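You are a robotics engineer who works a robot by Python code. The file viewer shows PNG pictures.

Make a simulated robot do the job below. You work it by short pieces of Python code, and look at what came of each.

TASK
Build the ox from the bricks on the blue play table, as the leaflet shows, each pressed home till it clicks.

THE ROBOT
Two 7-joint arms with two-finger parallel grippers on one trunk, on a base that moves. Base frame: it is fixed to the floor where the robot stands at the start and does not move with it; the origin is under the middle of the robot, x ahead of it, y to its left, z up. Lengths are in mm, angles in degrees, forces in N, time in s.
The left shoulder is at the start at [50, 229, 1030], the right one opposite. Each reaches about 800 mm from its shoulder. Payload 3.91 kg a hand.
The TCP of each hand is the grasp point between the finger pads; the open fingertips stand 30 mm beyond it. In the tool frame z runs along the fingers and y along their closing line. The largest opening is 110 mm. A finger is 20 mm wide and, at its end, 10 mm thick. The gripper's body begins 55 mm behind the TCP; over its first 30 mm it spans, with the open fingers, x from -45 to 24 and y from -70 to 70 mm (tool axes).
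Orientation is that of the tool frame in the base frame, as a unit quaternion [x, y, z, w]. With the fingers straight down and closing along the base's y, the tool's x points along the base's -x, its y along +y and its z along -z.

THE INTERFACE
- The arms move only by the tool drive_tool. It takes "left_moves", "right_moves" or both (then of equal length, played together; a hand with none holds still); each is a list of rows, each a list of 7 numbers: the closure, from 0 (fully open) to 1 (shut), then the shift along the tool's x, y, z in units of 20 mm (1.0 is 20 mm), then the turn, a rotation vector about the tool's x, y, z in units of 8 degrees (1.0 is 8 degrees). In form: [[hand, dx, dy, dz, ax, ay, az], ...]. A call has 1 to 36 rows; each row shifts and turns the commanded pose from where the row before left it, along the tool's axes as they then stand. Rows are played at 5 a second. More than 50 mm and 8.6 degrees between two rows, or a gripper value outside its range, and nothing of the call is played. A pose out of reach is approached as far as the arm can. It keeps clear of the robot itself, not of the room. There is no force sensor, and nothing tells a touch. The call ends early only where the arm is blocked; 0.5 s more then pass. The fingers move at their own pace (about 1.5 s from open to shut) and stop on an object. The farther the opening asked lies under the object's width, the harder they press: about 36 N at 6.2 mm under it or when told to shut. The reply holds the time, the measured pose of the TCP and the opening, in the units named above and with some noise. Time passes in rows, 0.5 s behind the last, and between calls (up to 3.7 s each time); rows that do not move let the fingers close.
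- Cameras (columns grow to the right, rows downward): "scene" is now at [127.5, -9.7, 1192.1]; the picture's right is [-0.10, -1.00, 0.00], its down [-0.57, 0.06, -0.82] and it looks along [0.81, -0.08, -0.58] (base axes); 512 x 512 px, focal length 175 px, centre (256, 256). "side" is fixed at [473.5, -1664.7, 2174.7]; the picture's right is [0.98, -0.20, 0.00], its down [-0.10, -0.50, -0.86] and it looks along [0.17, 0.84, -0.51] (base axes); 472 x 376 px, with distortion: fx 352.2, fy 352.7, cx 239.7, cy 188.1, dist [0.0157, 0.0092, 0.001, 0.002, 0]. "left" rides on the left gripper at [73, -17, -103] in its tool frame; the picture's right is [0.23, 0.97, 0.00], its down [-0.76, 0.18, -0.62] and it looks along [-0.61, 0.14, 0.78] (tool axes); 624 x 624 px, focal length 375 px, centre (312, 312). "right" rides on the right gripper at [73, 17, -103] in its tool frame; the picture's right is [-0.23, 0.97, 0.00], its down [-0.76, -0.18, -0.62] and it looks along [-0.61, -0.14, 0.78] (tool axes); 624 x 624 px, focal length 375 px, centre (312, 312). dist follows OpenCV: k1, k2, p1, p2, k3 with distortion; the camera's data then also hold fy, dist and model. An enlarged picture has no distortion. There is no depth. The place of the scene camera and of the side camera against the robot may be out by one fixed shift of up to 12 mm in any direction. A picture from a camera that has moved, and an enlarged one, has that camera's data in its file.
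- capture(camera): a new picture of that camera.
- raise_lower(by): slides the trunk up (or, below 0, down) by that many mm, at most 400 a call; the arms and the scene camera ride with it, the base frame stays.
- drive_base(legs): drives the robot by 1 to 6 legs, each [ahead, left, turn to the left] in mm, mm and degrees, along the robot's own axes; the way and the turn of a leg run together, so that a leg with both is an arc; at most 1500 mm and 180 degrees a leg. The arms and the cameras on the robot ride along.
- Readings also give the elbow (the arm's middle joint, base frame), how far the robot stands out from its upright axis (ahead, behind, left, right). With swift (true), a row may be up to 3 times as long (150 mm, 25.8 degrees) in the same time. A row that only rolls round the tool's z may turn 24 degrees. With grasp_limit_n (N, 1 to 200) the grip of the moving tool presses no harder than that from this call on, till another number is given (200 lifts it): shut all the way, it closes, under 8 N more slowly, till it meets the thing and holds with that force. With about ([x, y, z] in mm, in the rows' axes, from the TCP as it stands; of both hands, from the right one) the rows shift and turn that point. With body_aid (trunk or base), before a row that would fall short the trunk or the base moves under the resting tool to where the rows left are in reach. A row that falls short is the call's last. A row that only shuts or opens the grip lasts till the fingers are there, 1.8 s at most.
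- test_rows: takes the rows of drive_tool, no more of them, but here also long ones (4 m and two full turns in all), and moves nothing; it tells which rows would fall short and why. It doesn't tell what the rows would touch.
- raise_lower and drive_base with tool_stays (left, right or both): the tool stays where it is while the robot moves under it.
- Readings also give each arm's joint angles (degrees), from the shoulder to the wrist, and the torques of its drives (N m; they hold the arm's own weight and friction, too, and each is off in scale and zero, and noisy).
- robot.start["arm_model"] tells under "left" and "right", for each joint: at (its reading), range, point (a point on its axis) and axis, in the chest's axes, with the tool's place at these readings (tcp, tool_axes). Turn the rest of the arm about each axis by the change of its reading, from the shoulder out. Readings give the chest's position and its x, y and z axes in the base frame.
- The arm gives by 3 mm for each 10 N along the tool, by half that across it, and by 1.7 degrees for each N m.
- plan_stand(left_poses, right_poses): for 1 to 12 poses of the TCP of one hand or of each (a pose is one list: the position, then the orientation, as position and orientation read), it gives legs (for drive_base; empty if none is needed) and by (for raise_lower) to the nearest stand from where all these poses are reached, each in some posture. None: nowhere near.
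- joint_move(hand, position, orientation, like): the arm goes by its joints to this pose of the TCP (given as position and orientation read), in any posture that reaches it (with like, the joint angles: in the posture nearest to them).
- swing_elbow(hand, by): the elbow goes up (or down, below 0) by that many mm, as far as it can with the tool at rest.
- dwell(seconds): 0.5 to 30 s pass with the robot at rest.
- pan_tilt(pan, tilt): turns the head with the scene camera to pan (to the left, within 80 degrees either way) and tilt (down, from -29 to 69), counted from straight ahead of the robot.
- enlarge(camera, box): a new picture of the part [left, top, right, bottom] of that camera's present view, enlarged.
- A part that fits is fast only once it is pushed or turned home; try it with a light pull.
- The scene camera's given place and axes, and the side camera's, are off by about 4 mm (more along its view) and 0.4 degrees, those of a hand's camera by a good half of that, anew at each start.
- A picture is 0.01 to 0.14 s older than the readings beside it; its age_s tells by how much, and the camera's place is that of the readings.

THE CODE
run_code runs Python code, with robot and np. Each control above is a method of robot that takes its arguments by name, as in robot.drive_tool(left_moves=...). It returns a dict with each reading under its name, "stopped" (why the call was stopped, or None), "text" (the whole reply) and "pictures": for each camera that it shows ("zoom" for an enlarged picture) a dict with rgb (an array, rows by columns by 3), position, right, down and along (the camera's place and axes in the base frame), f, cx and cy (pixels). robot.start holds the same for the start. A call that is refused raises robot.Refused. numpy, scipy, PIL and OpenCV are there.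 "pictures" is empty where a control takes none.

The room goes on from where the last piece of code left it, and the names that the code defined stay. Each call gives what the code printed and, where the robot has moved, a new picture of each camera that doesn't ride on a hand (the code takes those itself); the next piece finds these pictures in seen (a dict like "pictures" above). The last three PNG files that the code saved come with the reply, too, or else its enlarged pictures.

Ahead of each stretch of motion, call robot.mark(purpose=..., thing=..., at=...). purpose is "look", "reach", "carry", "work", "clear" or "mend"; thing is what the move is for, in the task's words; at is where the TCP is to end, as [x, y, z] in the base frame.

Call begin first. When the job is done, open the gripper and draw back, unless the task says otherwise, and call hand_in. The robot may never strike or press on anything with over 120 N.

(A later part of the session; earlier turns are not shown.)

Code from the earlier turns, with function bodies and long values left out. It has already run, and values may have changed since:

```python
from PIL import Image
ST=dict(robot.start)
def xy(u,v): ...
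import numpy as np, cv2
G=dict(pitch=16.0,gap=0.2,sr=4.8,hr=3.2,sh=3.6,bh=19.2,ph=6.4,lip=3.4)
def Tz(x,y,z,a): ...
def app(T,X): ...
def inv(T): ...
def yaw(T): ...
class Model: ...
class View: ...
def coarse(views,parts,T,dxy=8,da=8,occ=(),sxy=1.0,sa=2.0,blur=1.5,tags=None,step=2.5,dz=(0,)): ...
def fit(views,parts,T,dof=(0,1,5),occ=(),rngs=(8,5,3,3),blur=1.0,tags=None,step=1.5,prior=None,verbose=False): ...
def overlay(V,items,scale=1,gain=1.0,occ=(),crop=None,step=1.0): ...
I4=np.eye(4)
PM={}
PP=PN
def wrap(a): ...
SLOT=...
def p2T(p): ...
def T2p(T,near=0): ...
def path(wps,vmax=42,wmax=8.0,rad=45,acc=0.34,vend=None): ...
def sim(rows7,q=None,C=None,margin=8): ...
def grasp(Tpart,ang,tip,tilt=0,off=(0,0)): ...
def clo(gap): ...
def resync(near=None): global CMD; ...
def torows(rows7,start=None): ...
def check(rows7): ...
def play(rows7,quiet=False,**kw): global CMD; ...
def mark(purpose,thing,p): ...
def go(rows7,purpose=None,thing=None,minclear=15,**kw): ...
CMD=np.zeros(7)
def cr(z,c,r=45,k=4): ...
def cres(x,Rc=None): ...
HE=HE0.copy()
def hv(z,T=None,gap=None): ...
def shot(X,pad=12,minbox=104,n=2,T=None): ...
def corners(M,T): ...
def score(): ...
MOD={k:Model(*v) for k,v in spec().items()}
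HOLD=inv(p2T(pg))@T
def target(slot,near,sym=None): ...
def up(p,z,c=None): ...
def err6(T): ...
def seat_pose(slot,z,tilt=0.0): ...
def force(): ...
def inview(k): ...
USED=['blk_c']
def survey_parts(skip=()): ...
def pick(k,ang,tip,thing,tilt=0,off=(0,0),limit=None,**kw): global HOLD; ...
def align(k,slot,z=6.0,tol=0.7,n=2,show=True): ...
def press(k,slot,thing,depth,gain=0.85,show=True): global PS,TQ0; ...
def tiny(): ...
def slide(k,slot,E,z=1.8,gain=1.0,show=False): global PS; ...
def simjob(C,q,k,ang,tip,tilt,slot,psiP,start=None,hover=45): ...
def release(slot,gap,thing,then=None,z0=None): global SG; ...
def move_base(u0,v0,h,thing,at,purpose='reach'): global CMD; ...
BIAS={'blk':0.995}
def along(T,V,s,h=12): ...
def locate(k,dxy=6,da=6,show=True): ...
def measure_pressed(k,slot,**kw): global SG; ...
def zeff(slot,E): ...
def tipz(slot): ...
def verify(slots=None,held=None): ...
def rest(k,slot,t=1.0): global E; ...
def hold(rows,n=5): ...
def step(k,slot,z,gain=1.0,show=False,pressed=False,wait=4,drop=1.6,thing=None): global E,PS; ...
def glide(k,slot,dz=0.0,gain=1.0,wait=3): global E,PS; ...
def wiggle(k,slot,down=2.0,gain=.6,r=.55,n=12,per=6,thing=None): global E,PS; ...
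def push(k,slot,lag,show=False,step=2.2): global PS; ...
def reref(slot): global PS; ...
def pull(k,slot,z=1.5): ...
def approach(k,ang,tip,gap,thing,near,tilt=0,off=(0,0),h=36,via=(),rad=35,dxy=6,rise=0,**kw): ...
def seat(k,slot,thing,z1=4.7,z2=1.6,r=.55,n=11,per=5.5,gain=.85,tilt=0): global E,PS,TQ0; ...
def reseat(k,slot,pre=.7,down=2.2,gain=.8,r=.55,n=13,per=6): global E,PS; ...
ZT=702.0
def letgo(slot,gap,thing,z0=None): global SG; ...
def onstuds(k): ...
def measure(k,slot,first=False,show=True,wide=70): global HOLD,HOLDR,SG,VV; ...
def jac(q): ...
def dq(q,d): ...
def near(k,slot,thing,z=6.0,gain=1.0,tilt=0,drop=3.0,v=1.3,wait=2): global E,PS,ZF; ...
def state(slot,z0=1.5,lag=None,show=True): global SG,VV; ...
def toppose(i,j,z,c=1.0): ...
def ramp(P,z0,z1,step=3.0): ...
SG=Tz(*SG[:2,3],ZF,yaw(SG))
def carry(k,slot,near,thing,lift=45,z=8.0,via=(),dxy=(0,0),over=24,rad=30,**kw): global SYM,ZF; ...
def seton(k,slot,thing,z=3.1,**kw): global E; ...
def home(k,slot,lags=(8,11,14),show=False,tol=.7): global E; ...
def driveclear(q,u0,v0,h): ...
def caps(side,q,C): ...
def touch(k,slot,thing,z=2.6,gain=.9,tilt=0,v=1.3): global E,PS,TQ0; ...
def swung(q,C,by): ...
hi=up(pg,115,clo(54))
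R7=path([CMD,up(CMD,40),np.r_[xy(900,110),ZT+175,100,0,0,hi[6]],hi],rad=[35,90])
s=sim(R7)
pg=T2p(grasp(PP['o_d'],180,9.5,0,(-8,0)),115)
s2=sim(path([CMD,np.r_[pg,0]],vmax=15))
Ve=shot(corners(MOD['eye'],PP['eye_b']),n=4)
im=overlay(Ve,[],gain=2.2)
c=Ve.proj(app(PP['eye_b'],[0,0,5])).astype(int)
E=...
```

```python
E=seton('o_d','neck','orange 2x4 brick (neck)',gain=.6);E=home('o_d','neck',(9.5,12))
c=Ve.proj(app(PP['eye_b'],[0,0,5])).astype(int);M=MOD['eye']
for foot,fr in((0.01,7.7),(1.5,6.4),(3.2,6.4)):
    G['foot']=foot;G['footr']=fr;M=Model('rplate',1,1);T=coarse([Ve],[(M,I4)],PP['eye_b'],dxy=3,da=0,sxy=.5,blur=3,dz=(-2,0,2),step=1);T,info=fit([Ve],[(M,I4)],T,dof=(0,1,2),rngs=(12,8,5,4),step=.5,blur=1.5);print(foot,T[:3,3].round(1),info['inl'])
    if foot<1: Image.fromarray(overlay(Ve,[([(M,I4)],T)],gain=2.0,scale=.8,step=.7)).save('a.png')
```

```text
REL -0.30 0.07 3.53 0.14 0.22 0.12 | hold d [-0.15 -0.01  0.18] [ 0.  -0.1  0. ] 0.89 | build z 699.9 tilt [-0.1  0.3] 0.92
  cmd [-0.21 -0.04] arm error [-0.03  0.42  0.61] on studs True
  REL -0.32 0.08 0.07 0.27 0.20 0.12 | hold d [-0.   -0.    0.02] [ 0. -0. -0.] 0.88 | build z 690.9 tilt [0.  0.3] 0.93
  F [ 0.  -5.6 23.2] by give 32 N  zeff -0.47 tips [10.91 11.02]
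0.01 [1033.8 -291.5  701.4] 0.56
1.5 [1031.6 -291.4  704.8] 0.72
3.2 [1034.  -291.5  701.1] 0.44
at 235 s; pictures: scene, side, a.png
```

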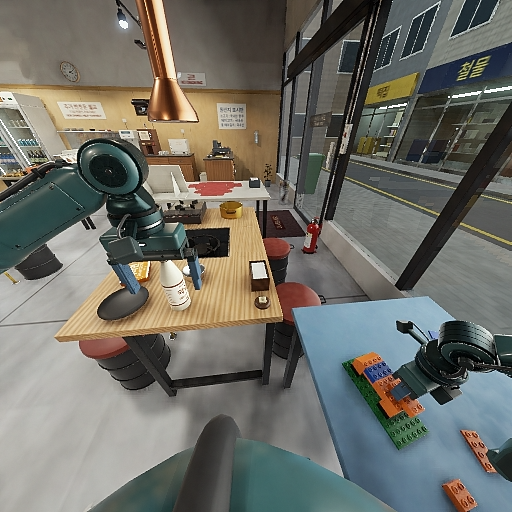

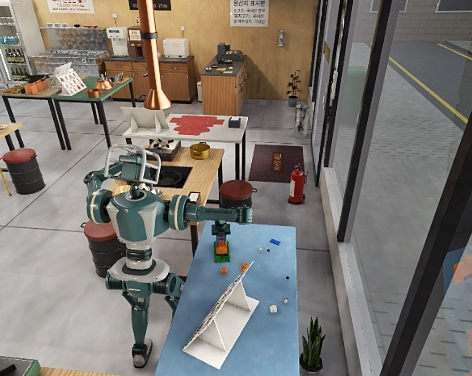

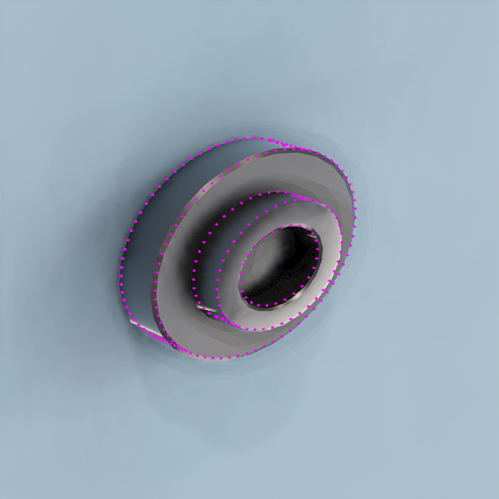

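```python
G['foot']=0.01;G['footr']=7.7;MOD['eye']=Model('rplate',1,1);MOD['cyl']=Model('round',1,1)
pull('o_d','neck');letgo('neck',46,'orange 2x4 brick (neck)')
pg=T2p(grasp(PP['tile'],90,2.8,13),47);print(pg.round(1));print(check(path([CMD,up(CMD,30),up(pg,70,0),up(pg,-2,0)])))
T=approach('tile',90,2.8,82,'blue tile',47,tilt=13,h=22,rise=26)
```

```text
REL -0.31 0.08 0.06 0.27 0.17 0.12 | hold d [-0.01 -0.01  0.01] [-0. -0. -0.] 0.87 | build z 702.0 tilt [-0.   0.3] 0.93
  after pull, change [ 0.02  0.   -0.  ]
[1047.9   20.   731.7   46.8   13.    -0. ]
({'q': [44, 67, -66, 38, -82, 52, -12], 'clear': (169, 'up'), 'endclear': (198, 'up'), 'err': np.float64(0.2), 'q7': (-12, 29), 'elbow': array([ 789., -158., 1041.]), 'jump': 13, 'n': 13}, 'every row is in reach')
t 240.0 stop None meas-cmd [-1.72 -0.19 -1.33 -0.34  0.1   0.25] gap 81.5 q [46, 71, -70, 44, -80, 52, -8] clear 192
tile shift [ 0.7 -1.5] 0.3 z 701.92 inl 0.99
at 240 s; pictures: scene, side, a.png
```

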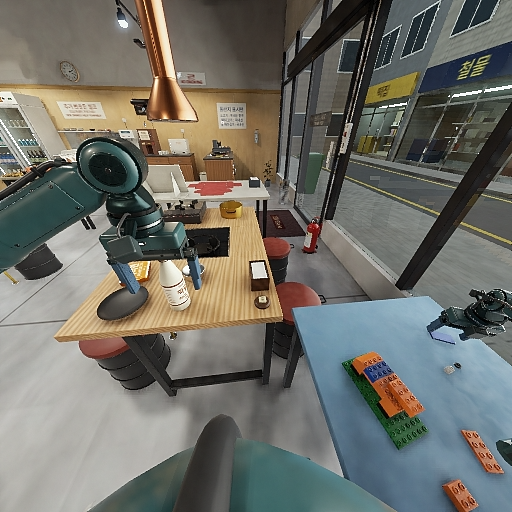

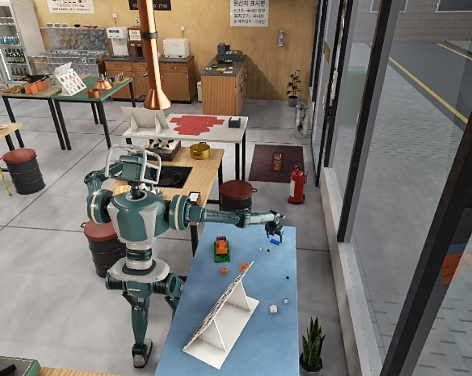

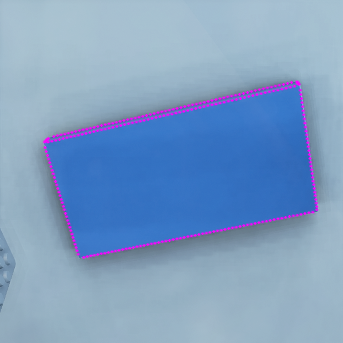

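```python
def lower(k,ang,tip,thing,tilt=0,off=(0,0),above=0,**kw):
    pg=T2p(grasp(PP[k],ang,tip,tilt,off),CMD[3]);c=CMD[6]
    R7=np.vstack([path([CMD,up(pg,12+above,c),up(pg,2.6+above,c)],vmax=14,rad=6),[up(pg,1.3+above,c),up(pg,above,c)]])
    go(hold(R7,1),'reach',thing,**kw);T=locate(k,3,3);print('tips in the part frame',app(inv(T)@p2T(CMD),[[-10,0,30],[10,0,30]]).round(2).tolist())
def locate(k,dxy=6,da=6,show=True):
    global ZT
    M=MOD[PM[k]];pa=[(M,I4)];T0=PP[k].copy();rd=PM[k] in('cyl','eye');stp=.8 if M.nx*M.ny<5 else 1.2
    if dxy>3: T0[2,3]=ZT
    V=shot(corners(M,T0),pad=18);s=V.f/1500
    T=coarse([V],pa,T0,dxy=dxy,da=0 if rd else da,blur=2*max(s,.6),sxy=.5 if rd or dxy<=3 else 1,dz=(-2.5,-1.25,0,1.25,2.5) if rd or dxy<=3 else(0,),step=1.2 if rd else 2.5)
    T,info=fit([V],pa,T,dof=(0,1,2) if rd else(0,1,2,5),rngs=(10,6,4,3,3),step=stp,prior=[9,9,2] if rd else[9,9,2,9])
    if show: Image.fromarray(overlay(V,[(pa,T)],gain=1.4 if PM[k]!='eye' else 2,scale=.55)).save('a.png')
    T=along(T,V,BIAS.get(PM[k],1),M.h*.6)
    print(k,'shift',(T-PP[k])[:2,3].round(1),round(wrap(yaw(T)-yaw(PP[k])),1),'z',T[2,3].round(2),'inl',info['inl'])
    PP[k]=T;return T
lower('tile',90,2.4,'blue tile',9)
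```

```text
t 241.5 stop None meas-cmd [-0.07 -0.46 -2.95  0.12 -0.02  0.21] gap 81.5 q [49, 62, -70, 28, -80, 58, -17] clear 222
tile shift [-1.7  1.1] -0.4 z 702.87 inl 0.99
tips in the part frame [[2.05, -9.46, -0.11], [1.89, 10.29, 3.02]]
at 241 s; pictures: scene, side, a.png
```

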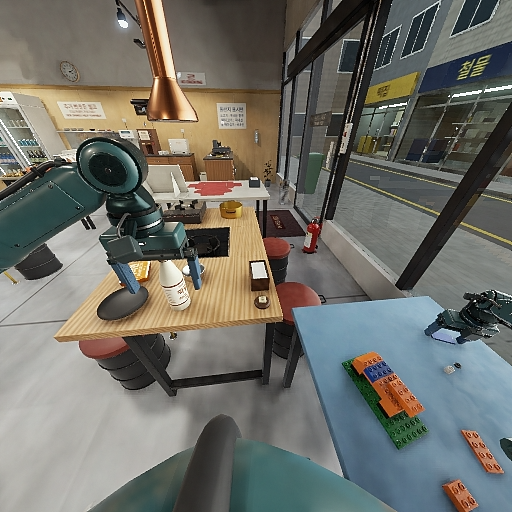

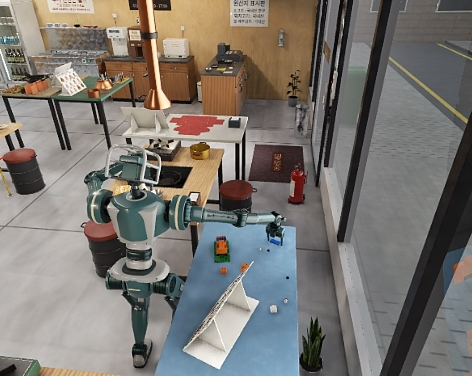

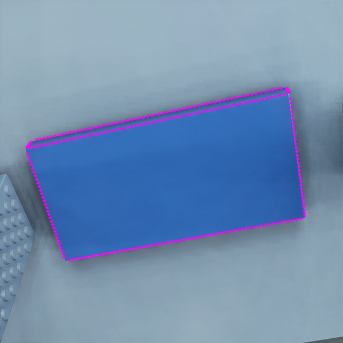

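```python
def grip(k,ang,tip,thing,tilt=0,off=(0,0),**kw):
    global HOLD
    pg=T2p(grasp(PP[k],ang,tip,tilt,off),CMD[3]);rows=[np.r_[pg,CMD[6]]] if np.linalg.norm(pg[:3]-CMD[:3])>.7 else [];pg=pg if rows else CMD[:6]
    go(np.array(rows+[np.r_[pg,1]]),'reach',thing,**kw);HOLD=inv(p2T(pg))@PP[k];HOLD[1,3]=0 if abs(HOLD[1,3])<3 else HOLD[1,3];USED.append(k)
grip('tile',90,2.2,'blue tile',9)
E=carry('tile','tile',83,'blue tile',lift=60,over=28,z=9,rad=[40,22]);print(tipz('tile')-E[2]);verify(['neck','blue'],'tile')
```

```text
t 242.8 stop None meas-cmd [ 0.07 -1.43 -1.9  -0.16  0.19  0.18] gap 62.8 q [49, 64, -70, 30, -80, 57, -15] clear 217
t 246.9 stop None meas-cmd [ 1.89 -0.28  0.45 -0.09  0.09  0.21] gap 62.8 q [42, 92, -74, 129, -116, 57, 32] clear 168
  REL 0.58 -1.62 7.83 -0.03 -0.07 -0.00 | hold d [ 0.14  0.32 -0.16] [-0.2 -0.   0.2] 0.92 | build z 702.0 tilt [0.1 0.2] 0.94
[0.41326179 3.61326179]
heights {'blue': (0.18, 0.97, 73), 'neck': (-0.0, 0.75, 312)}
at 247 s; pictures: scene, side, a.png
```

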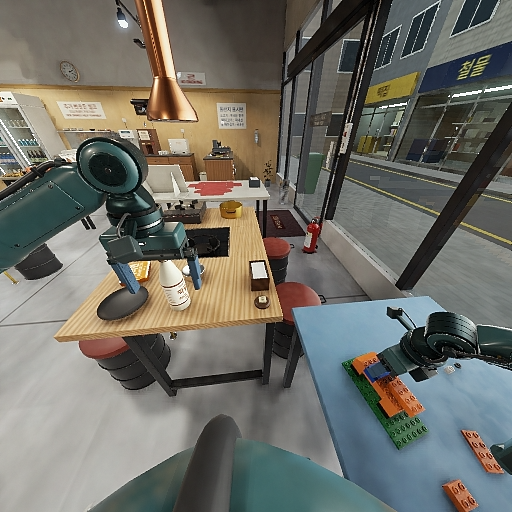

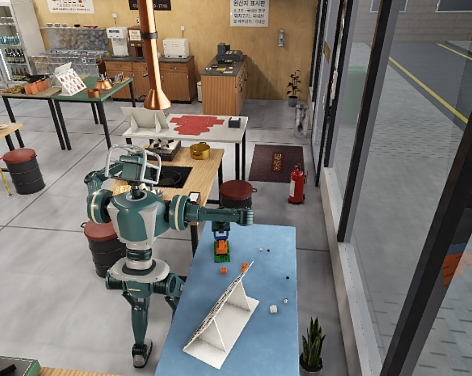

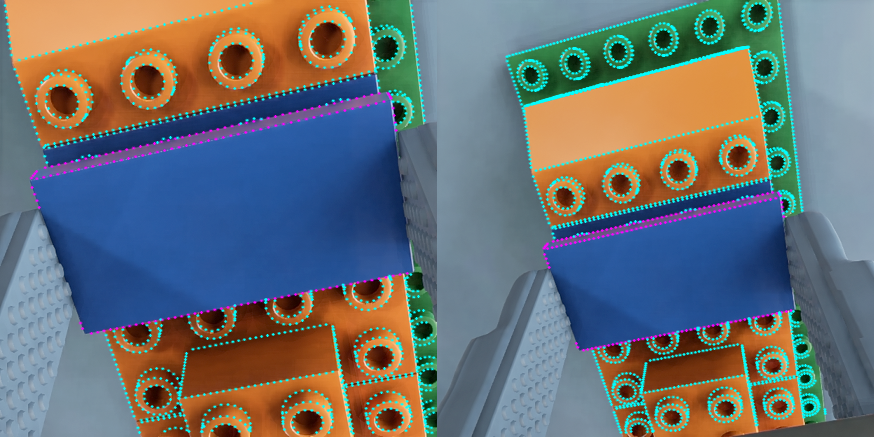

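```python
E=seton('tile','tile','blue tile',gain=.85);E=home('tile','tile',(11.3,));tiny()
```

```text
REL -0.64 0.66 4.13 -0.24 -0.05 0.07 | hold d [-0.01  0.03 -0.01] [-0.1 -0.1  0. ] 0.98 | build z 700.9 tilt [0.  0.1] 0.89
  cmd [-0.34  1.4 ] arm error [-0.65  1.    1.02] on studs False
  shift [ 0.42 -0.55  0.38 -0.05]
  REL -0.02 0.05 3.43 -0.15 -0.17 0.00 | hold d [ 0.02 -0.01 -0.03] [-0.1 -0.1 -0. ] 0.98 | build z 699.9 tilt [0.1 0.3] 0.88
  give 7 N zeff 3.33
  REL 0.01 -0.06 -0.32 -0.58 -0.09 0.01 | hold d [-0.22  0.01  0.13] [-0.6  0.1  0. ] 0.99 | build z 690.9 tilt [0.2 0.4] 0.88
  F [ 0.4 -5.1 22.2] by give 37 N  zeff -0.18 tips [0.19 3.46]
at 253 s; pictures: scene, side, a.png
```

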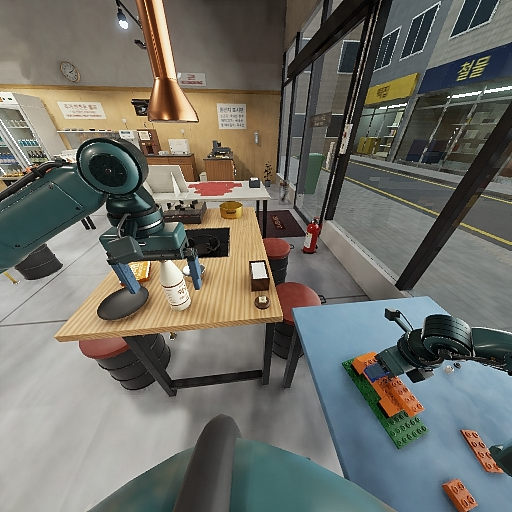

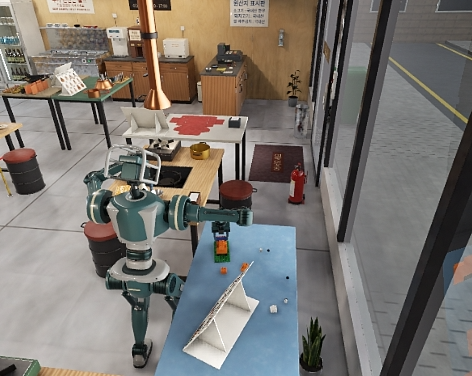

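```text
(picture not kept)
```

```python
pull('tile','tile');letgo('tile',78,'blue tile')
T=approach('p24',90,1.5,82,'orange 2x4 plate',152,h=20,rise=42,via=[np.r_[xy(770,165),CMD[2]+36]],rad=25,minclear=30)
lower('p24',90,1.6,'orange 2x4 plate')
```

```text
REL 0.02 -0.10 -0.34 -0.89 0.04 -0.03 | hold d [-0.05 -0.01 -0.  ] [-0.3  0.1 -0. ] 0.97 | build z 703.4 tilt [0.1 0.4] 0.88
  after pull, change [ 0.01 -0.04 -0.01]
t 257.5 stop None meas-cmd [ 0.33 -0.34 -2.2  -0.09  0.25 -0.06] gap 81.5 q [36, 108, -96, 112, -98, 31, -74] clear 108
p24 shift [-0.  -1.4] -0.0 z 702.46 inl 0.96
t 258.9 stop None meas-cmd [-0.83 -1.43 -1.16 -0.18  0.25 -0.06] gap 81.5 q [36, 106, -98, 110, -99, 29, -73] clear 103
p24 shift [-0.5  0.3] -0.0 z 701.98 inl 0.94
tips in the part frame [[-0.06, -10.62, 2.08], [-0.07, 9.38, 2.08]]
at 259 s; pictures: scene, side, a.png
```

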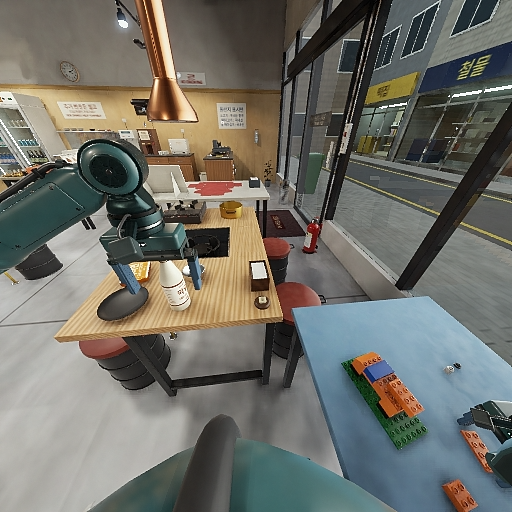

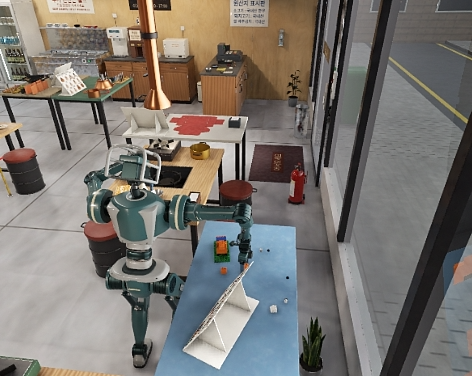

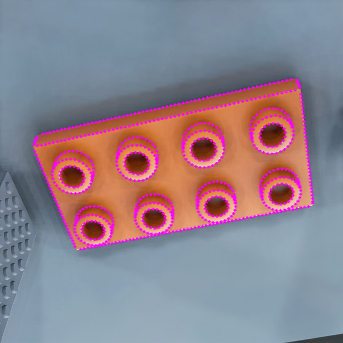

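```python
import inspect
print(SLOT)
print({k:(v if not hasattr(v,'shape') else v.shape) for k,v in PM.items()} if isinstance(PM,dict) else PM)
print(SG)
for k in ['p24','eye_a','eye_b','cyl_a','cyl_b','b22','s22']:
    print(k,np.round(PP[k][:3,3],1),np.round(np.degrees(np.arctan2(PP[k][1,0],PP[k][0,0])),1))
print(HOLD,BIAS)
```

```text
{'legRa': ('blk', array([[  1. ,   0. ,   0. , -64. ],
       [  0. ,   1. ,   0. , -24. ],
       [  0. ,   0. ,   1. ,   6.4],
       [  0. ,   0. ,   0. ,   1. ]])), 'legRb': ('blk', array([[  1. ,   0. ,   0. , -64. ],
       [  0. ,   1. ,   0. ,  24. ],
       [  0. ,   0. ,   1. ,   6.4],
       [  0. ,   0. ,   0. ,   1. ]])), 'legFa': ('blk', array([[  1. ,   0. ,   0. ,  32. ],
       [  0. ,   1. ,   0. , -24. ],
       [  0. ,   0. ,   1. ,   6.4],
       [  0. ,   0. ,   0. ,   1. ]])), 'legFb': ('blk', array([[ 1. ,  0. ,  0. , 32. ],
       [ 0. ,  1. ,  0. , 24. ],
       [ 0. ,  0. ,  1. ,  6.4],
       [ 0. ,  0. ,  0. ,  1. ]])), 'hipR': ('b24', array([[  0. ,  -1. ,   0. , -64. ],
       [  1. ,   0. ,   0. ,   0. ],
       [  0. ,   0. ,   1. ,  25.6],
       [  0. ,   0. ,   0. ,   1. ]])), 'hipF': ('b24', array([[ 0. , -1. ,  0. , 32. ],
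       [ 1. ,  0. ,  0. ,  0. ],
       [ 0. ,  0. ,  1. , 25.6],
       [ 0. ,  0. ,  0. ,  1. ]])), 'belly': ('p48', array([[  1. ,   0. ,   0. , -16. ],
       [  0. ,   1. ,   0. ,   0. ],
       [  0. ,   0. ,   1. ,  44.8],
       [  0. ,   0. ,   0. ,   1. ]])), 'rump': ('s24', array([[ -1. ,  -0. ,   0. , -64. ],
       [  0. ,  -1. ,   0. ,   0. ],
       [  0. ,   0. ,   1. ,  51.2],
       [  0. ,   0. ,   0. ,   1. ]])), 'blue': ('b24', array([[  0. ,  -1. ,   0. , -32. ],
       [  1. ,   0. ,   0. ,   0. ],
       [  0. ,   0. ,   1. ,  51.2],
       [  0. ,   0. ,   0. ,   1. ]])), 'mid': ('b24', array([[ 0. , -1. ,  0. ,  0. ],
       [ 1. ,  0. ,  0. ,  0. ],
       [ 0. ,  0. ,  1. , 51.2],
       [ 0. ,  0. ,  0. ,  1. ]])), 'chest': ('b24', array([[ 0. , -1. ,  0. , 32. ],
       [ 1. ,  0. ,  0. ,  0. ],
       [ 0. ,  0. ,  1. , 51.2],
       [ 0. ,  0. ,  0. ,  1. ]])), 'tile': ('tile', array([[  0. ,  -1. ,   0. , -32. ],
       [  1. ,   0. ,   0. ,   0. ],
       [  0. ,   0. ,   1. ,  70.4],
       [  0. ,   0. ,   0. ,   1. ]])), 'neck': ('b24', array([[ 1. ,  0. ,  0. , 32. ],
       [ 0. ,  1. ,  0. ,  0. ],
       [ 0. ,  0. ,  1. , 70.4],
       [ 0. ,  0. ,  0. ,  1. ]])), 'brow': ('p24', array([[ 0. , -1. ,  0. , 32. ],
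       [ 1. ,  0. ,  0. ,  0. ],
       [ 0. ,  0. ,  1. , 89.6],
       [ 0. ,  0. ,  0. ,  1. ]])), 'hornA': ('cyl', array([[  1.,   0.,   0.,  24.],
       [  0.,   1.,   0., -24.],
       [  0.,   0.,   1.,  96.],
       [  0.,   0.,   0.,   1.]])), 'hornB': ('cyl', array([[ 1.,  0.,  0., 24.],
       [ 0.,  1.,  0., 24.],
       [ 0.,  0.,  1., 96.],
       [ 0.,  0.,  0.,  1.]])), 'eyeA': ('eye', array([[  1.,   0.,   0.,  40.],
       [  0.,   1.,   0., -24.],
       [  0.,   0.,   1.,  96.],
       [  0.,   0.,   0.,   1.]])), 'eyeB': ('eye', array([[ 1.,  0.,  0., 40.],
       [ 0.,  1.,  0., 24.],
       [ 0.,  0.,  1., 96.],
       [ 0.,  0.,  0.,  1.]])), 'head': ('b22', array([[ 1.,  0.,  0., 32.],
       [ 0.,  1.,  0.,  0.],
       [ 0.,  0.,  1., 96.],
       [ 0.,  0.,  0.,  1.]])), 'nose': ('s22', array([[ 1. ,  0. ,  0. , 64. ],
       [ 0. ,  1. ,  0. ,  0. ],
       [ 0. ,  0. ,  1. , 89.6],
       [ 0. ,  0. ,  0. ,  1. ]]))}
{'green': 'green', 'blk_a': 'blk', 'blk_b': 'blk', 'blk_c': 'blk', 'blk_d': 'blk', 'o_a': 'b24', 'o_b': 'b24', 'o_c': 'b24', 'o_d': 'b24', 'o_e': 'b24', 'blue': 'b24', 'p48': 'p48', 'p24': 'p24', 'tile': 'tile', 's24': 's24', 's22': 's22', 'b22': 'b22', 'cyl_a': 'cyl', 'cyl_b': 'cyl', 'eye_a': 'eye', 'eye_b': 'eye'}
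[[ -0.11359864   0.99352672   0.         700.36469114]
 [ -0.99352672  -0.11359864  -0.           2.54544197]
 [ -0.           0.           1.         701.98668934]
 [  0.           0.           0.           1.        ]]
p24 [ 809.4 -162.7  702. ] 62.4
eye_a [986.9 -47.6 699.7] -18.4
eye_b [1033.3 -291.6  702.2] -18.4
cyl_a [940.7 -42.6 699.7] -18.4
cyl_b [ 970.5 -451.6  699.7] -18.4
b22 [ 685.  -171.7  699.7] -10.2
s22 [ 892.6 -489.1  699.7] 171.7
[[ 0.00280148  0.98385498  0.17894559 -0.46077755]
 [ 0.99999309 -0.00319386  0.00190471  0.33669003]
 [ 0.00244549  0.17893902 -0.98385713 32.1062165 ]
 [ 0.          0.          0.          1.        ]] {'blk': 0.995}
at 259 s; pictures: none, as the robot has not moved
```

```python
thing='orange 2x4 plate'
grip('p24',90,1.6,thing)
print(ST['right_finger_gap'])
E=carry('p24','brow',83,thing,lift=45,over=26,rad=[40,22])
print(ST['right_joint angles'],tipz('brow'))
```

```text
t 260.2 stop None meas-cmd [-0.71 -0.48 -0.38 -0.15  0.25 -0.06] gap 62.5 q [36, 105, -97, 110, -100, 29, -72] clear 104
62.5
t 264.3 stop None meas-cmd [-0.33 -1.05  0.01  0.04 -0.01  0.16] gap 62.5 q [39, 100, -72, 135, -109, 62, 28] clear 183
  REL 0.67 -1.18 7.72 0.09 0.10 0.34 | hold d [-0.62  0.23  0.7 ] [0.  0.  0.1] 0.89 | build z 701.5 tilt [-0.1  0.1] 0.93
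[39.0, 99.6, -71.9, 134.7, -108.6, 61.9, 28.4] [10.01 10.03]
at 264 s; pictures: scene, side, a.png
```

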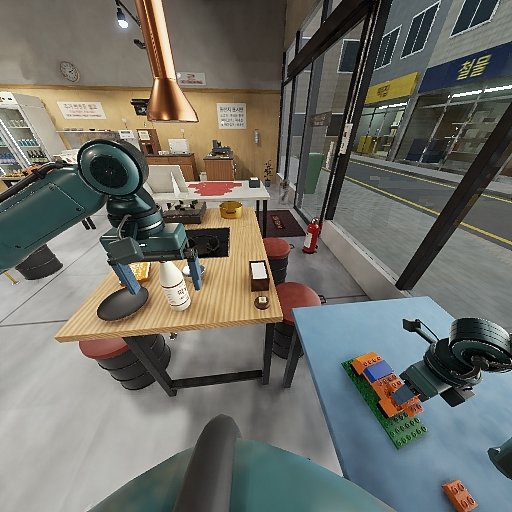

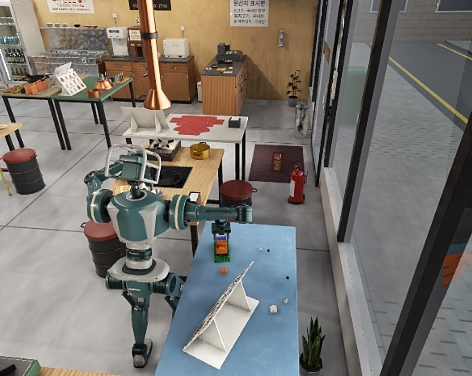

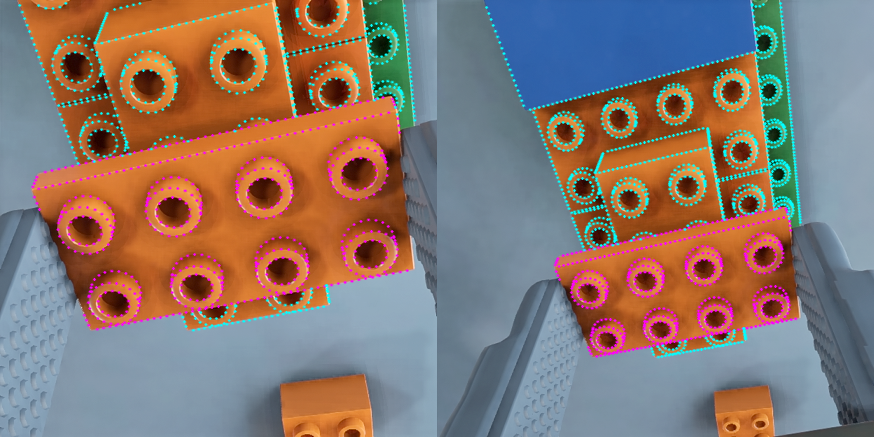

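```python
E=seton('p24','brow',thing)
print(E.round(2),zeff('brow',E),tipz('brow'))
tiny()
```

```text
REL -0.12 0.03 3.65 0.06 0.16 -0.27 | hold d [ 0.   -0.01 -0.01] [-0. -0. -0.] 0.91 | build z 701.0 tilt [-0.1  0. ] 0.92
  cmd [-0.46  1.12] arm error [-0.17  0.17  0.54] on studs True
[-0.12  0.03  3.65  0.06  0.16 -0.27] 3.64 [5.94 5.94]
at 266 s; pictures: scene, side, a.png
```

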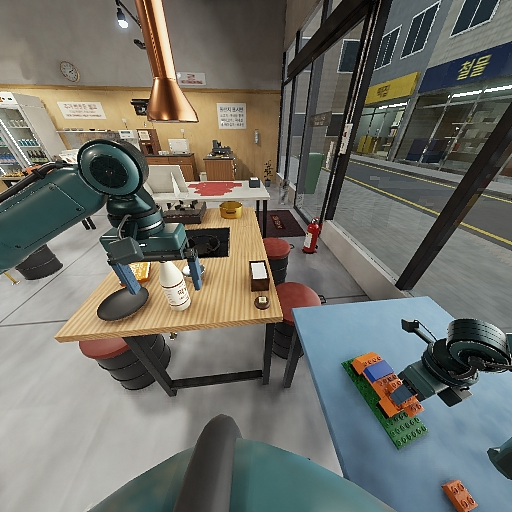

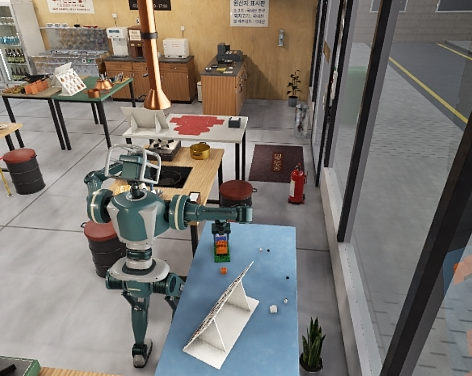

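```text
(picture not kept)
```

```python
E=home('p24','brow',(7.5,10),show=True)
print(E.round(2))
```

```text
REL -0.04 0.03 -0.12 0.02 -0.09 -0.09 | hold d [ 0.02  0.01 -0.04] [-0.1 -0.   0. ] 0.86 | build z 694.2 tilt [0.1 0.1] 0.93
  F [-0.1 -4.7 15.7] by give 25 N  zeff -0.15 tips [2.11 2.13]
[-0.04  0.03 -0.12  0.02 -0.09 -0.09]
at 267 s; pictures: scene, side, a.png
```

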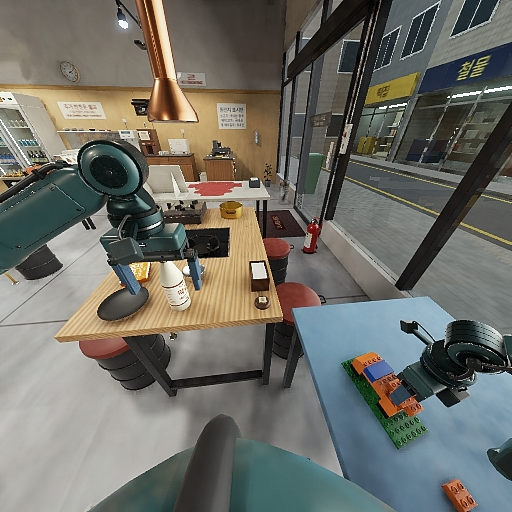

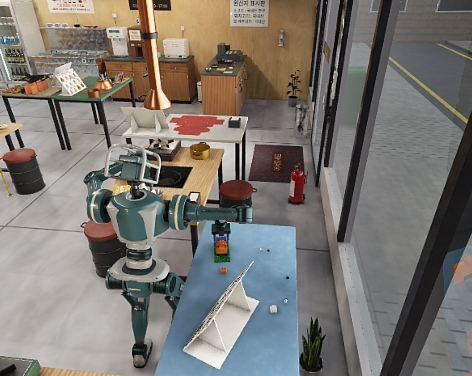

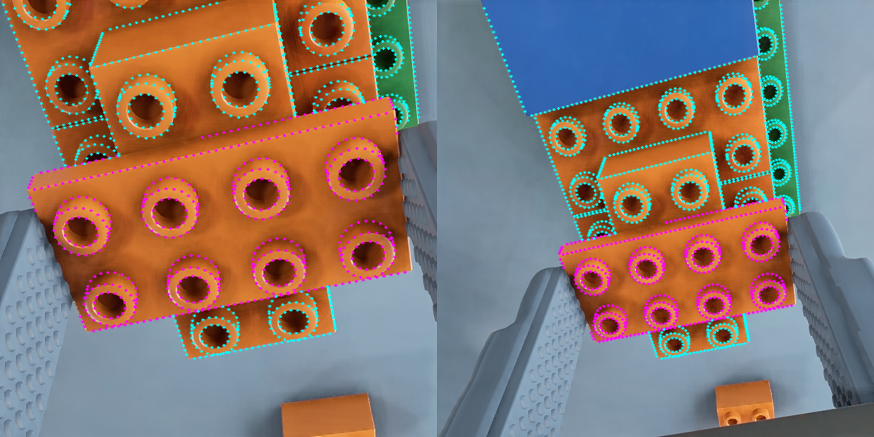

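```python
pull('p24','brow')
letgo('brow',76,thing)
print(ST['right_finger_gap'])
for k in ['eye_a','eye_b','cyl_a']:
    for psi in (20,38.5,60,83,105,128.5,150):
        ang=psi-yaw(PP[k])
        G=grasp(PP[k],ang,1.8,0,(5.5,0));pg=T2p(G,psi)
        R7=path([CMD,up(CMD,25),up(pg,60,clo(34)),up(pg,0,clo(34))])
        r=sim(R7)
        if psi==20: print((inv(G)@PP[k])[:3,3].round(2),pg.round(1))
        print(k,psi,r if not isinstance(r,(list,tuple)) else [np.round(x,1) if not isinstance(x,(str,tuple,list)) else x for x in r][:4])
tiny()
```

```text
REL -0.03 0.03 -0.09 -0.01 -0.09 -0.08 | hold d [ 0.    0.   -0.02] [-0. -0.  0.] 0.86 | build z 703.0 tilt [0.1 0.1] 0.94
  after pull, change [0.   0.   0.03]
76.9
[-4.31 -3.42 31.8 ] [992.1 -49.4 731.5  20.   -0.   -0. ]
eye_a 20 {'q': array([ 39.04889787,  78.68564039, -73.44918655,  55.93956607, -77.4921001 ,  57.23178143,  23.09386361]), 'clear': (168, 'up'), 'endclear': (168, 'up'), 'err': np.float64(0.1), 'q7': (23, 29), 'elbow': array([ 793., -209., 1080.]), 'jump': 12, 'n': 12}
eye_a 38.5 {'q': array([ 38.90891162,  78.6739731 , -73.25407736,  55.9303204 , -77.54973458,  57.26357535,   4.59504846]), 'clear': (168, 'up'), 'endclear': (168, 'up'), 'err': np.float64(0.1), 'q7': (5, 29), 'elbow': array([ 793., -209., 1080.]), 'jump': 12, 'n': 11}
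eye_a 60 {'q': array([ 38.73546853,  78.65822968, -73.01043491,  55.91855506, -77.62316554,  57.30416721, -16.90234524]), 'clear': (168, 'up'), 'endclear': (168, 'up'), 'err': np.float64(0.1), 'q7': (-17, 29), 'elbow': array([ 793., -209., 1080.]), 'jump': 12, 'n': 11}
eye_a 83 {'q': array([ 38.54518113,  78.64020233, -72.74161353,  55.90682199, -77.7060131 ,  57.34939693, -39.89731406]), 'clear': (167, 'up'), 'endclear': (168, 'up'), 'err': np.float64(0.1), 'q7': (-40, 28), 'elbow': array([ 793., -209., 1080.]), 'jump': 12, 'n': 11}
eye_a 105 {'q': array([ 38.36432877,  78.62309095, -72.48547411,  55.89811431, -77.78660604,  57.39239563, -61.88989903]), 'clear': (167, 'up'), 'endclear': (168, 'up'), 'err': np.float64(0.1), 'q7': (-62, 28), 'elbow': array([ 793., -209., 1080.]), 'jump': 12, 'n': 11}
eye_a 128.5 {'q': array([ 38.16383904,  78.60542341, -72.20234484,  55.89299108, -77.87704021,  57.43892934, -85.37833623]), 'clear': (167, 'up'), 'endclear': (167, 'up'), 'err': np.float64(0.1), 'q7': (-85, 28), 'elbow': array([ 793., -209., 1079.]), 'jump': 15, 'n': 11}
eye_a 150 {'q': array([  37.90548456,   78.5861351 ,  -71.84136926,   55.89287614,  -77.99196125,   57.49571203, -106.86092851]), 'clear': (167, 'up'), 'endclear': (167, 'up'), 'err': np.float64(0.1), 'q7': (-107, 28), 'elbow': array([ 793., -210., 1079.]), 'jump': 15, 'n': 12}
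[-4.31 -3.42 31.8 ] [1038.5 -293.3  734.    20.    -0.    -0. ]
eye_b 20 {'q': array([  38.04750322,   80.7112389 , -128.99512633,   27.61541369,    0.69811836,   55.06805541,  -33.58708543]), 'clear': (127, 'fore'), 'endclear': (127, 'fore'), 'err': np.float64(0.2), 'q7': (-34, 29), 'elbow': array([ 788., -233., 1079.]), 'jump': 20, 'n': 14}
eye_b 38.5 {'q': array([  38.62116613,   80.62610466, -130.08045765,   27.60143962,    1.30688905,   55.07694111,  -52.24497996]), 'clear': (127, 'fore'), 'endclear': (127, 'fore'), 'err': np.float64(0.2), 'q7': (-52, 29), 'elbow': array([ 788., -233., 1079.]), 'jump': 21, 'n': 14}
eye_b 60 {'q': array([  39.05226529,   80.42047391, -131.30219579,   27.36801696,    2.23321918,   55.22850774,  -73.97423218]), 'clear': (128, 'fore'), 'endclear': (128, 'fore'), 'err': np.float64(0.1), 'q7': (-74, 28), 'elbow': array([ 788., -232., 1079.]), 'jump': 21, 'n': 14}
eye_b 83 {'q': array([  39.71034422,   80.31113147, -132.5894237 ,   27.3510455 ,    2.97908838,   55.24436622,  -97.16310657]), 'clear': (128, 'fore'), 'endclear': (128, 'fore'), 'err': np.float64(0.1), 'q7': (-97, 28), 'elbow': array([ 788., -231., 1079.]), 'jump': 22, 'n': 14}
eye_b 105 {'q': array([  40.33081451,   80.20867364, -133.80275197,   27.34458421,    3.68203903,   55.25600988, -119.3404888 ]), 'clear': (128, 'fore'), 'endclear': (128, 'fore'), 'err': np.float64(0.1), 'q7': (-119, 28), 'elbow': array([ 788., -231., 1079.]), 'jump': 23, 'n': 14}
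eye_b 128.5 {'q': array([  40.97422685,   80.10444499, -135.05720986,   27.34981507,    4.40696616,   55.26347787, -143.02339018]), 'clear': (129, 'fore'), 'endclear': (129, 'fore'), 'err': np.float64(0.1), 'q7': (-143, 28), 'elbow': array([ 789., -230., 1079.]), 'jump': 24, 'n': 14}
eye_b 150 {'q': array([  37.32414723,   80.6908453 , -127.91797473,   27.42430163,    0.26635415,   55.1817077 , -163.45811515]), 'clear': (127, 'fore'), 'endclear': (127, 'fore'), 'err': np.float64(0.1), 'q7': (-163, 28), 'elbow': array([ 788., -233., 1079.]), 'jump': 24, 'n': 14}
[-4.31 -3.42 31.8 ] [945.9 -44.4 731.5  20.   -0.   -0. ]
cyl_a 20 {'q': array([ 37.86717773,  84.22863065, -76.03167873,  71.83385285, -81.59424914,  52.55336718,  35.08976563]), 'clear': (164, 'up'), 'endclear': (164, 'up'), 'err': np.float64(0.0), 'q7': (29, 37), 'elbow': array([ 792., -230., 1102.]), 'jump': 9, 'n': 12}
cyl_a 38.5 {'q': array([ 37.62450744,  84.22046658, -75.75333609,  71.82686356, -81.62939141,  52.58084779,  16.58851219]), 'clear': (164, 'up'), 'endclear': (164, 'up'), 'err': np.float64(0.1), 'q7': (17, 29), 'elbow': array([ 792., -230., 1102.]), 'jump': 10, 'n': 10}
cyl_a 60 {'q': array([ 37.32926014,  84.20918517, -75.41308546,  71.81796161, -81.67367819,  52.61558726,  -4.91191448]), 'clear': (163, 'up'), 'endclear': (163, 'up'), 'err': np.float64(0.0), 'q7': (-5, 29), 'elbow': array([ 792., -230., 1101.]), 'jump': 10, 'n': 10}
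cyl_a 83 {'q': array([ 37.01246989,  84.19594916, -75.04649632,  71.80896904, -81.72323535,  52.65395837, -27.91039423]), 'clear': (163, 'up'), 'endclear': (163, 'up'), 'err': np.float64(0.0), 'q7': (-28, 28), 'elbow': array([ 792., -230., 1101.]), 'jump': 10, 'n': 10}
cyl_a 105 {'q': array([ 36.73234057,  84.18350578, -74.72119957,  71.80217522, -81.76902967,  52.68862699, -49.90682579]), 'clear': (163, 'up'), 'endclear': (163, 'up'), 'err': np.float64(0.0), 'q7': (-50, 28), 'elbow': array([ 792., -230., 1101.]), 'jump': 12, 'n': 10}
cyl_a 128.5 {'q': array([ 36.47097744,  84.17167707, -74.4170436 ,  71.79800854, -81.8138013 ,  52.72123034, -73.4006743 ]), 'clear': (163, 'up'), 'endclear': (163, 'up'), 'err': np.float64(0.1), 'q7': (-73, 28), 'elbow': array([ 792., -230., 1101.]), 'jump': 15, 'n': 10}
cyl_a 150 {'q': array([ 36.2192804 ,  84.16155333, -74.12518821,  71.79762905, -81.85792338,  52.75139734, -94.89212596]), 'clear': (163, 'up'), 'endclear': (163, 'up'), 'err': np.float64(0.1), 'q7': (-95, 28), 'elbow': array([ 792., -230., 1101.]), 'jump': 14, 'n': 12}
at 269 s; pictures: scene, side, a.png
```

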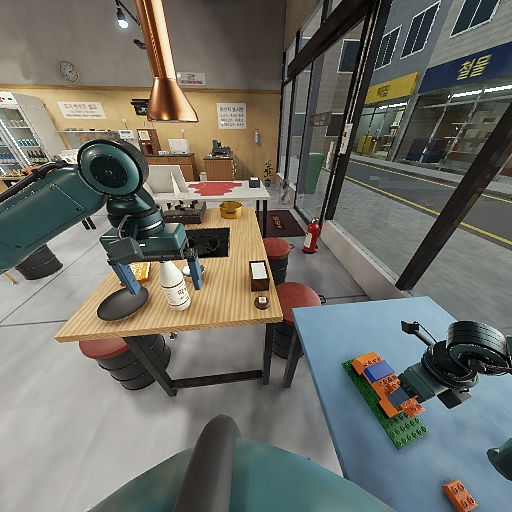

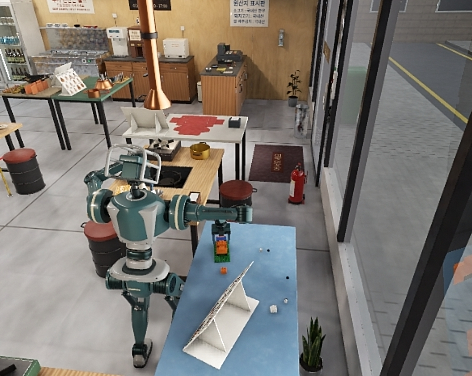

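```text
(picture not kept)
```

```python
def setyaw(k,psi): PP[k]=Tz(*PP[k][:3,3],psi)
print(MOD['eye'].a,MOD['eye'].h,MOD['cyl'].a,MOD['cyl'].h,MOD['b22'].a,MOD['b22'].h)
setyaw('eye_a',83);OFF=(-5.5,0);thing='black eye'
G=grasp(PP['eye_a'],0,1.8,0,OFF);print((inv(G)@PP['eye_a'])[:3,3].round(2),T2p(G,83).round(1))
approach('eye_a',0,1.8,34,thing,83,off=OFF,h=30,rise=30,rad=[14,35])
```

```text
7.7 6.4 7.7 19.2 15.7 19.2
[ 5.5  0.  31.8] [986.3 -53.1 731.5  83.   -0.   -0. ]
t 271.3 stop None meas-cmd [ 0.84  0.31 -2.3   0.11 -0.01  0.16] gap 34.3 q [38, 84, -70, 63, -79, 60, -37] clear 163
eye_a shift [-1.2 -2.6] 0.0 z 700.01 inl 0.64
at 271 s; pictures: scene, side, a.png
```

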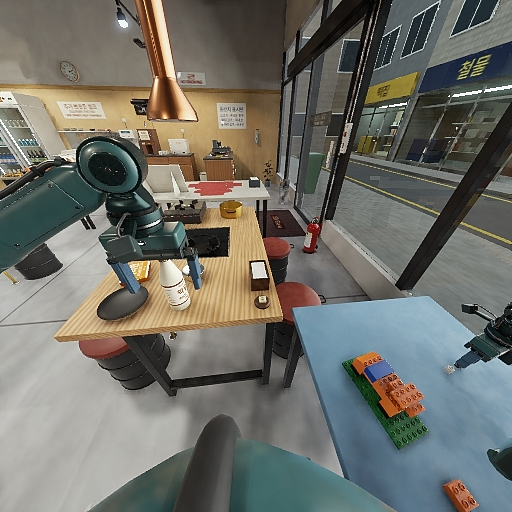

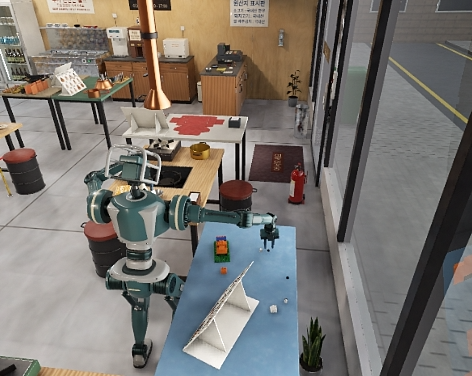

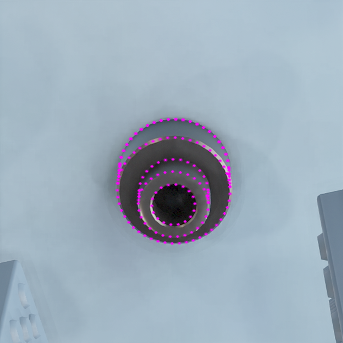

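```python
M=MOD['eye'];V=shot(corners(M,PP['eye_a']),pad=4,minbox=70,n=4)
print(V.f)
T,info=fit([V],[(M,I4)],PP['eye_a'],dof=(0,1,2),rngs=(10,6,4,3,3),step=.5,prior=[9,9,9]);print(T[:3,3].round(2),info['inl'])
im1=overlay(V,[([(M,I4)],T)],gain=1.6,scale=1,step=1.5)
Pc=PP['cyl_a'].copy();locate('cyl_a',6,0,show=False)
M2=MOD['cyl'];V2=shot(corners(M2,PP['cyl_a']),pad=4,minbox=70,n=4)
T2,info=fit([V2],[(M2,I4)],PP['cyl_a'],dof=(0,1,2),rngs=(10,6,4,3,3),step=.5,prior=[9,9,9]);print(T2[:3,3].round(2),info['inl'])
im2=overlay(V2,[([(M2,I4)],T2)],gain=1,scale=1,step=1.5)
Image.fromarray(np.hstack([im1,im2])).save('a.png')
print(ST['right_position'] if 'right_position' in ST else ST.keys(),CMD)
```

```text
3343.0
[986.18 -49.42 701.96] 0.58
cyl_a shift [-1.  -2.2] 0.0 z 702.2 inl 0.6
[939.67 -44.8  702.26] 0.52
[987.1, -52.8, 759.2] [986.26066383 -53.1056407  761.5         83.           0.           0.           0.69090909]
at 271 s; pictures: a.png
```

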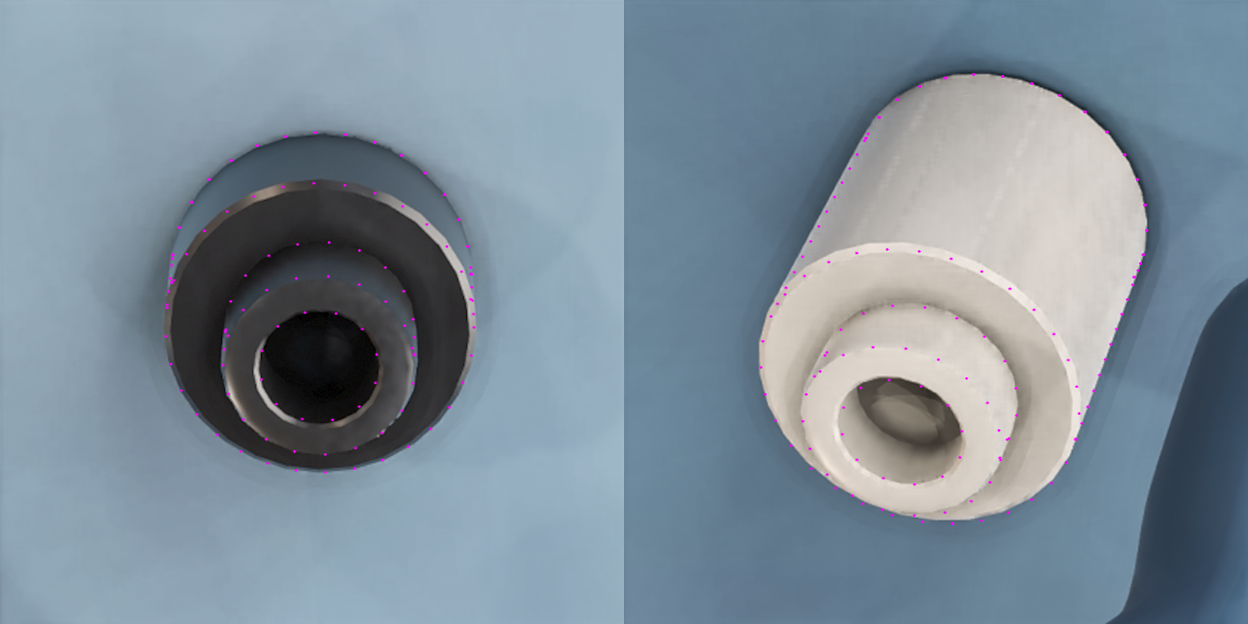

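```python
from scipy.spatial import ConvexHull
from scipy.ndimage import map_coordinates,gaussian_filter
from scipy.optimize import least_squares
print([a for a in dir(V) if not a.startswith('_')])
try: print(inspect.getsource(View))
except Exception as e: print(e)
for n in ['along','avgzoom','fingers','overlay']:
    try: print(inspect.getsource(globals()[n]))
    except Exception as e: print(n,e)
print(HE.round(4))
print({a:(getattr(V,a).shape if hasattr(getattr(V,a),'shape') else type(getattr(V,a))) for a in dir(V) if not a.startswith('_')})
tiny()
```

```text
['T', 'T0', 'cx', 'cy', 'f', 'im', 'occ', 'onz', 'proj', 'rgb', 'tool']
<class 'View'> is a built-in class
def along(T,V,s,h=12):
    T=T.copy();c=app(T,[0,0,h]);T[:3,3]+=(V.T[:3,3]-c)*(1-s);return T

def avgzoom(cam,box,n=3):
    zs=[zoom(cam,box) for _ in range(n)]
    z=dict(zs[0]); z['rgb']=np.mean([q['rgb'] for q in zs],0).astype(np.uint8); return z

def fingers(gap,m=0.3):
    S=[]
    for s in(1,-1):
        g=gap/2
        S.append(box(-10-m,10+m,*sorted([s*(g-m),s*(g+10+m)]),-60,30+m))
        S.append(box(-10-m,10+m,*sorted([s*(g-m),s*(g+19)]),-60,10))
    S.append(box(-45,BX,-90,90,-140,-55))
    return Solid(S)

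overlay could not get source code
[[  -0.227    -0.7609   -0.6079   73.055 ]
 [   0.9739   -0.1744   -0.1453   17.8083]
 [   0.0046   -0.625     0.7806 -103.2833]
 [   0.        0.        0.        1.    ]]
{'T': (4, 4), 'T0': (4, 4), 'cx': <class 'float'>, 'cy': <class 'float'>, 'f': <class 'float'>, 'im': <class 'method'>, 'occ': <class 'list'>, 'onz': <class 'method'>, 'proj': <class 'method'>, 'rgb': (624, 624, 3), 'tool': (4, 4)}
at 271 s; pictures: a.png
```

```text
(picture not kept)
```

```python
def pj(V,X):
    c=app(inv(V.T),X);return c[:,:2]/c[:,2:]*V.f+[V.cx,V.cy]
print(pj(V,PP['eye_a'][None,:3,3]),V.proj(PP['eye_a'][None,:3,3]))
def support(V,T,prof,th):
    """support function of the outline of a turned part, for picture directions th; also the touching points"""
    a=np.linspace(0,2*np.pi,180,endpoint=False);X=np.vstack([np.c_[r*np.cos(a),r*np.sin(a),z+0*a] for r,z in prof]);Xw=app(T,X);q=pj(V,Xw);N=np.c_[np.cos(th),np.sin(th)]
    s=q@N.T;i=s.argmax(0);return s.max(0),q[i],N,Xw[i]
def edges(V,q,N,rng,sig=1.2,outer=True):
    im=gaussian_filter(V.rgb.astype(float),(sig,sig,0));t=np.arange(-rng,rng+.01,.25);Tn=np.c_[-N[:,1],N[:,0]];out=[];st=[]
    for p,n,tn in zip(q,N,Tn):
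        pr=np.mean([np.stack([map_coordinates(im[...,c],(p+t[:,None]*n+o*tn-.5)[:,::-1].T,order=1,mode='nearest') for c in range(3)],1) for o in(-2,0,2)],0)
        g=np.linalg.norm(np.gradient(pr,axis=0),axis=1)*4;pk=[i for i in range(1,len(g)-1) if g[i]>=g[i-1] and g[i]>g[i+1] and g[i]>max(.35*g.max(),1.5)]
        if not pk: out.append(np.nan);st.append(0);continue
        i=pk[-1] if outer else pk[int(np.argmax(g[pk]))];d=g[i-1]-2*g[i]+g[i+1];out.append(t[i]+.25*(.5*(g[i-1]-g[i+1])/d if d else 0));st.append(g[i])
    return np.array(out),np.array(st)
def prof_(h,R=7.8,c=.4,rs=4.8,hs=4.2): return [(R-c,0),(R,c),(R,h-c),(R-c,h),(rs,h+hs-.3),(rs-.3,h+hs)]
th=np.linspace(0,2*np.pi,90,endpoint=False)
ims=[]
for Vv,T0,h in((V,T,6.4),(V2,T2,19.2)):
    Tc=T0.copy();Tc[2,3]=702.0;R=7.8;c=.4
    for it,rng in enumerate((8,6,4,4)):
        s,q,N,_=support(Vv,Tc,prof_(h,R,c),th);e,stn=edges(Vv,q,N,rng);ok=np.isfinite(e);tgt=s+e
        def res(x):
            Tt=Tc.copy();Tt[:2,3]=x[:2];return (support(Vv,Tt,prof_(h,x[2],x[3]),th)[0]-tgt)[ok]
        r=least_squares(res,[*Tc[:2,3],R,c],loss='soft_l1',f_scale=.5,x_scale=[1,1,1,1],diff_step=None);Tc[:2,3]=r.x[:2];R,c=r.x[2:]
    print(r.x.round(3),np.median(abs(r.fun)).round(2),ok.sum(),r.fun.round(1)[::3])
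    im=Vv.rgb.copy()
    for p in (q+e[:,None]*N)[ok]: cv2.circle(im,tuple(int(v) for v in p),1,(255,0,255),-1)
    ims.append(im)
Image.fromarray(np.hstack(ims)).save('a.png')
```

```text
[[319.0456333  278.66900085]] [[319.0456333  278.66900085]]
[986.194 -49.439   7.81    0.325] 0.36 90 [-0.4  0.4  0.6  0.5  0.4  0.3  0.3 -0.1 -0.1  0.4  0.2  0.1  0.   0.1 -0.  -0.1  1.3 -0.9 -0.   0.5  0.9  0.9 -3.4  0.5  0.3 -0.9 -2.5  0.6 -0.2 -0.8]
[939.525 -44.798   7.802   0.306] 0.24 90 [-0.6 -0.6 -0.   0.4  0.4  0.1 -0.  -0.5 -0.2  0.6  0.4  0.2 -0.1 -0.4  0.1 -1.4  0.1 -0.8  0.9  1.1 -3.4  0.4  0.4 -0.1  0.2  0.   0.1  0.1  0.1 -0. ]
at 271 s; pictures: a.png
```

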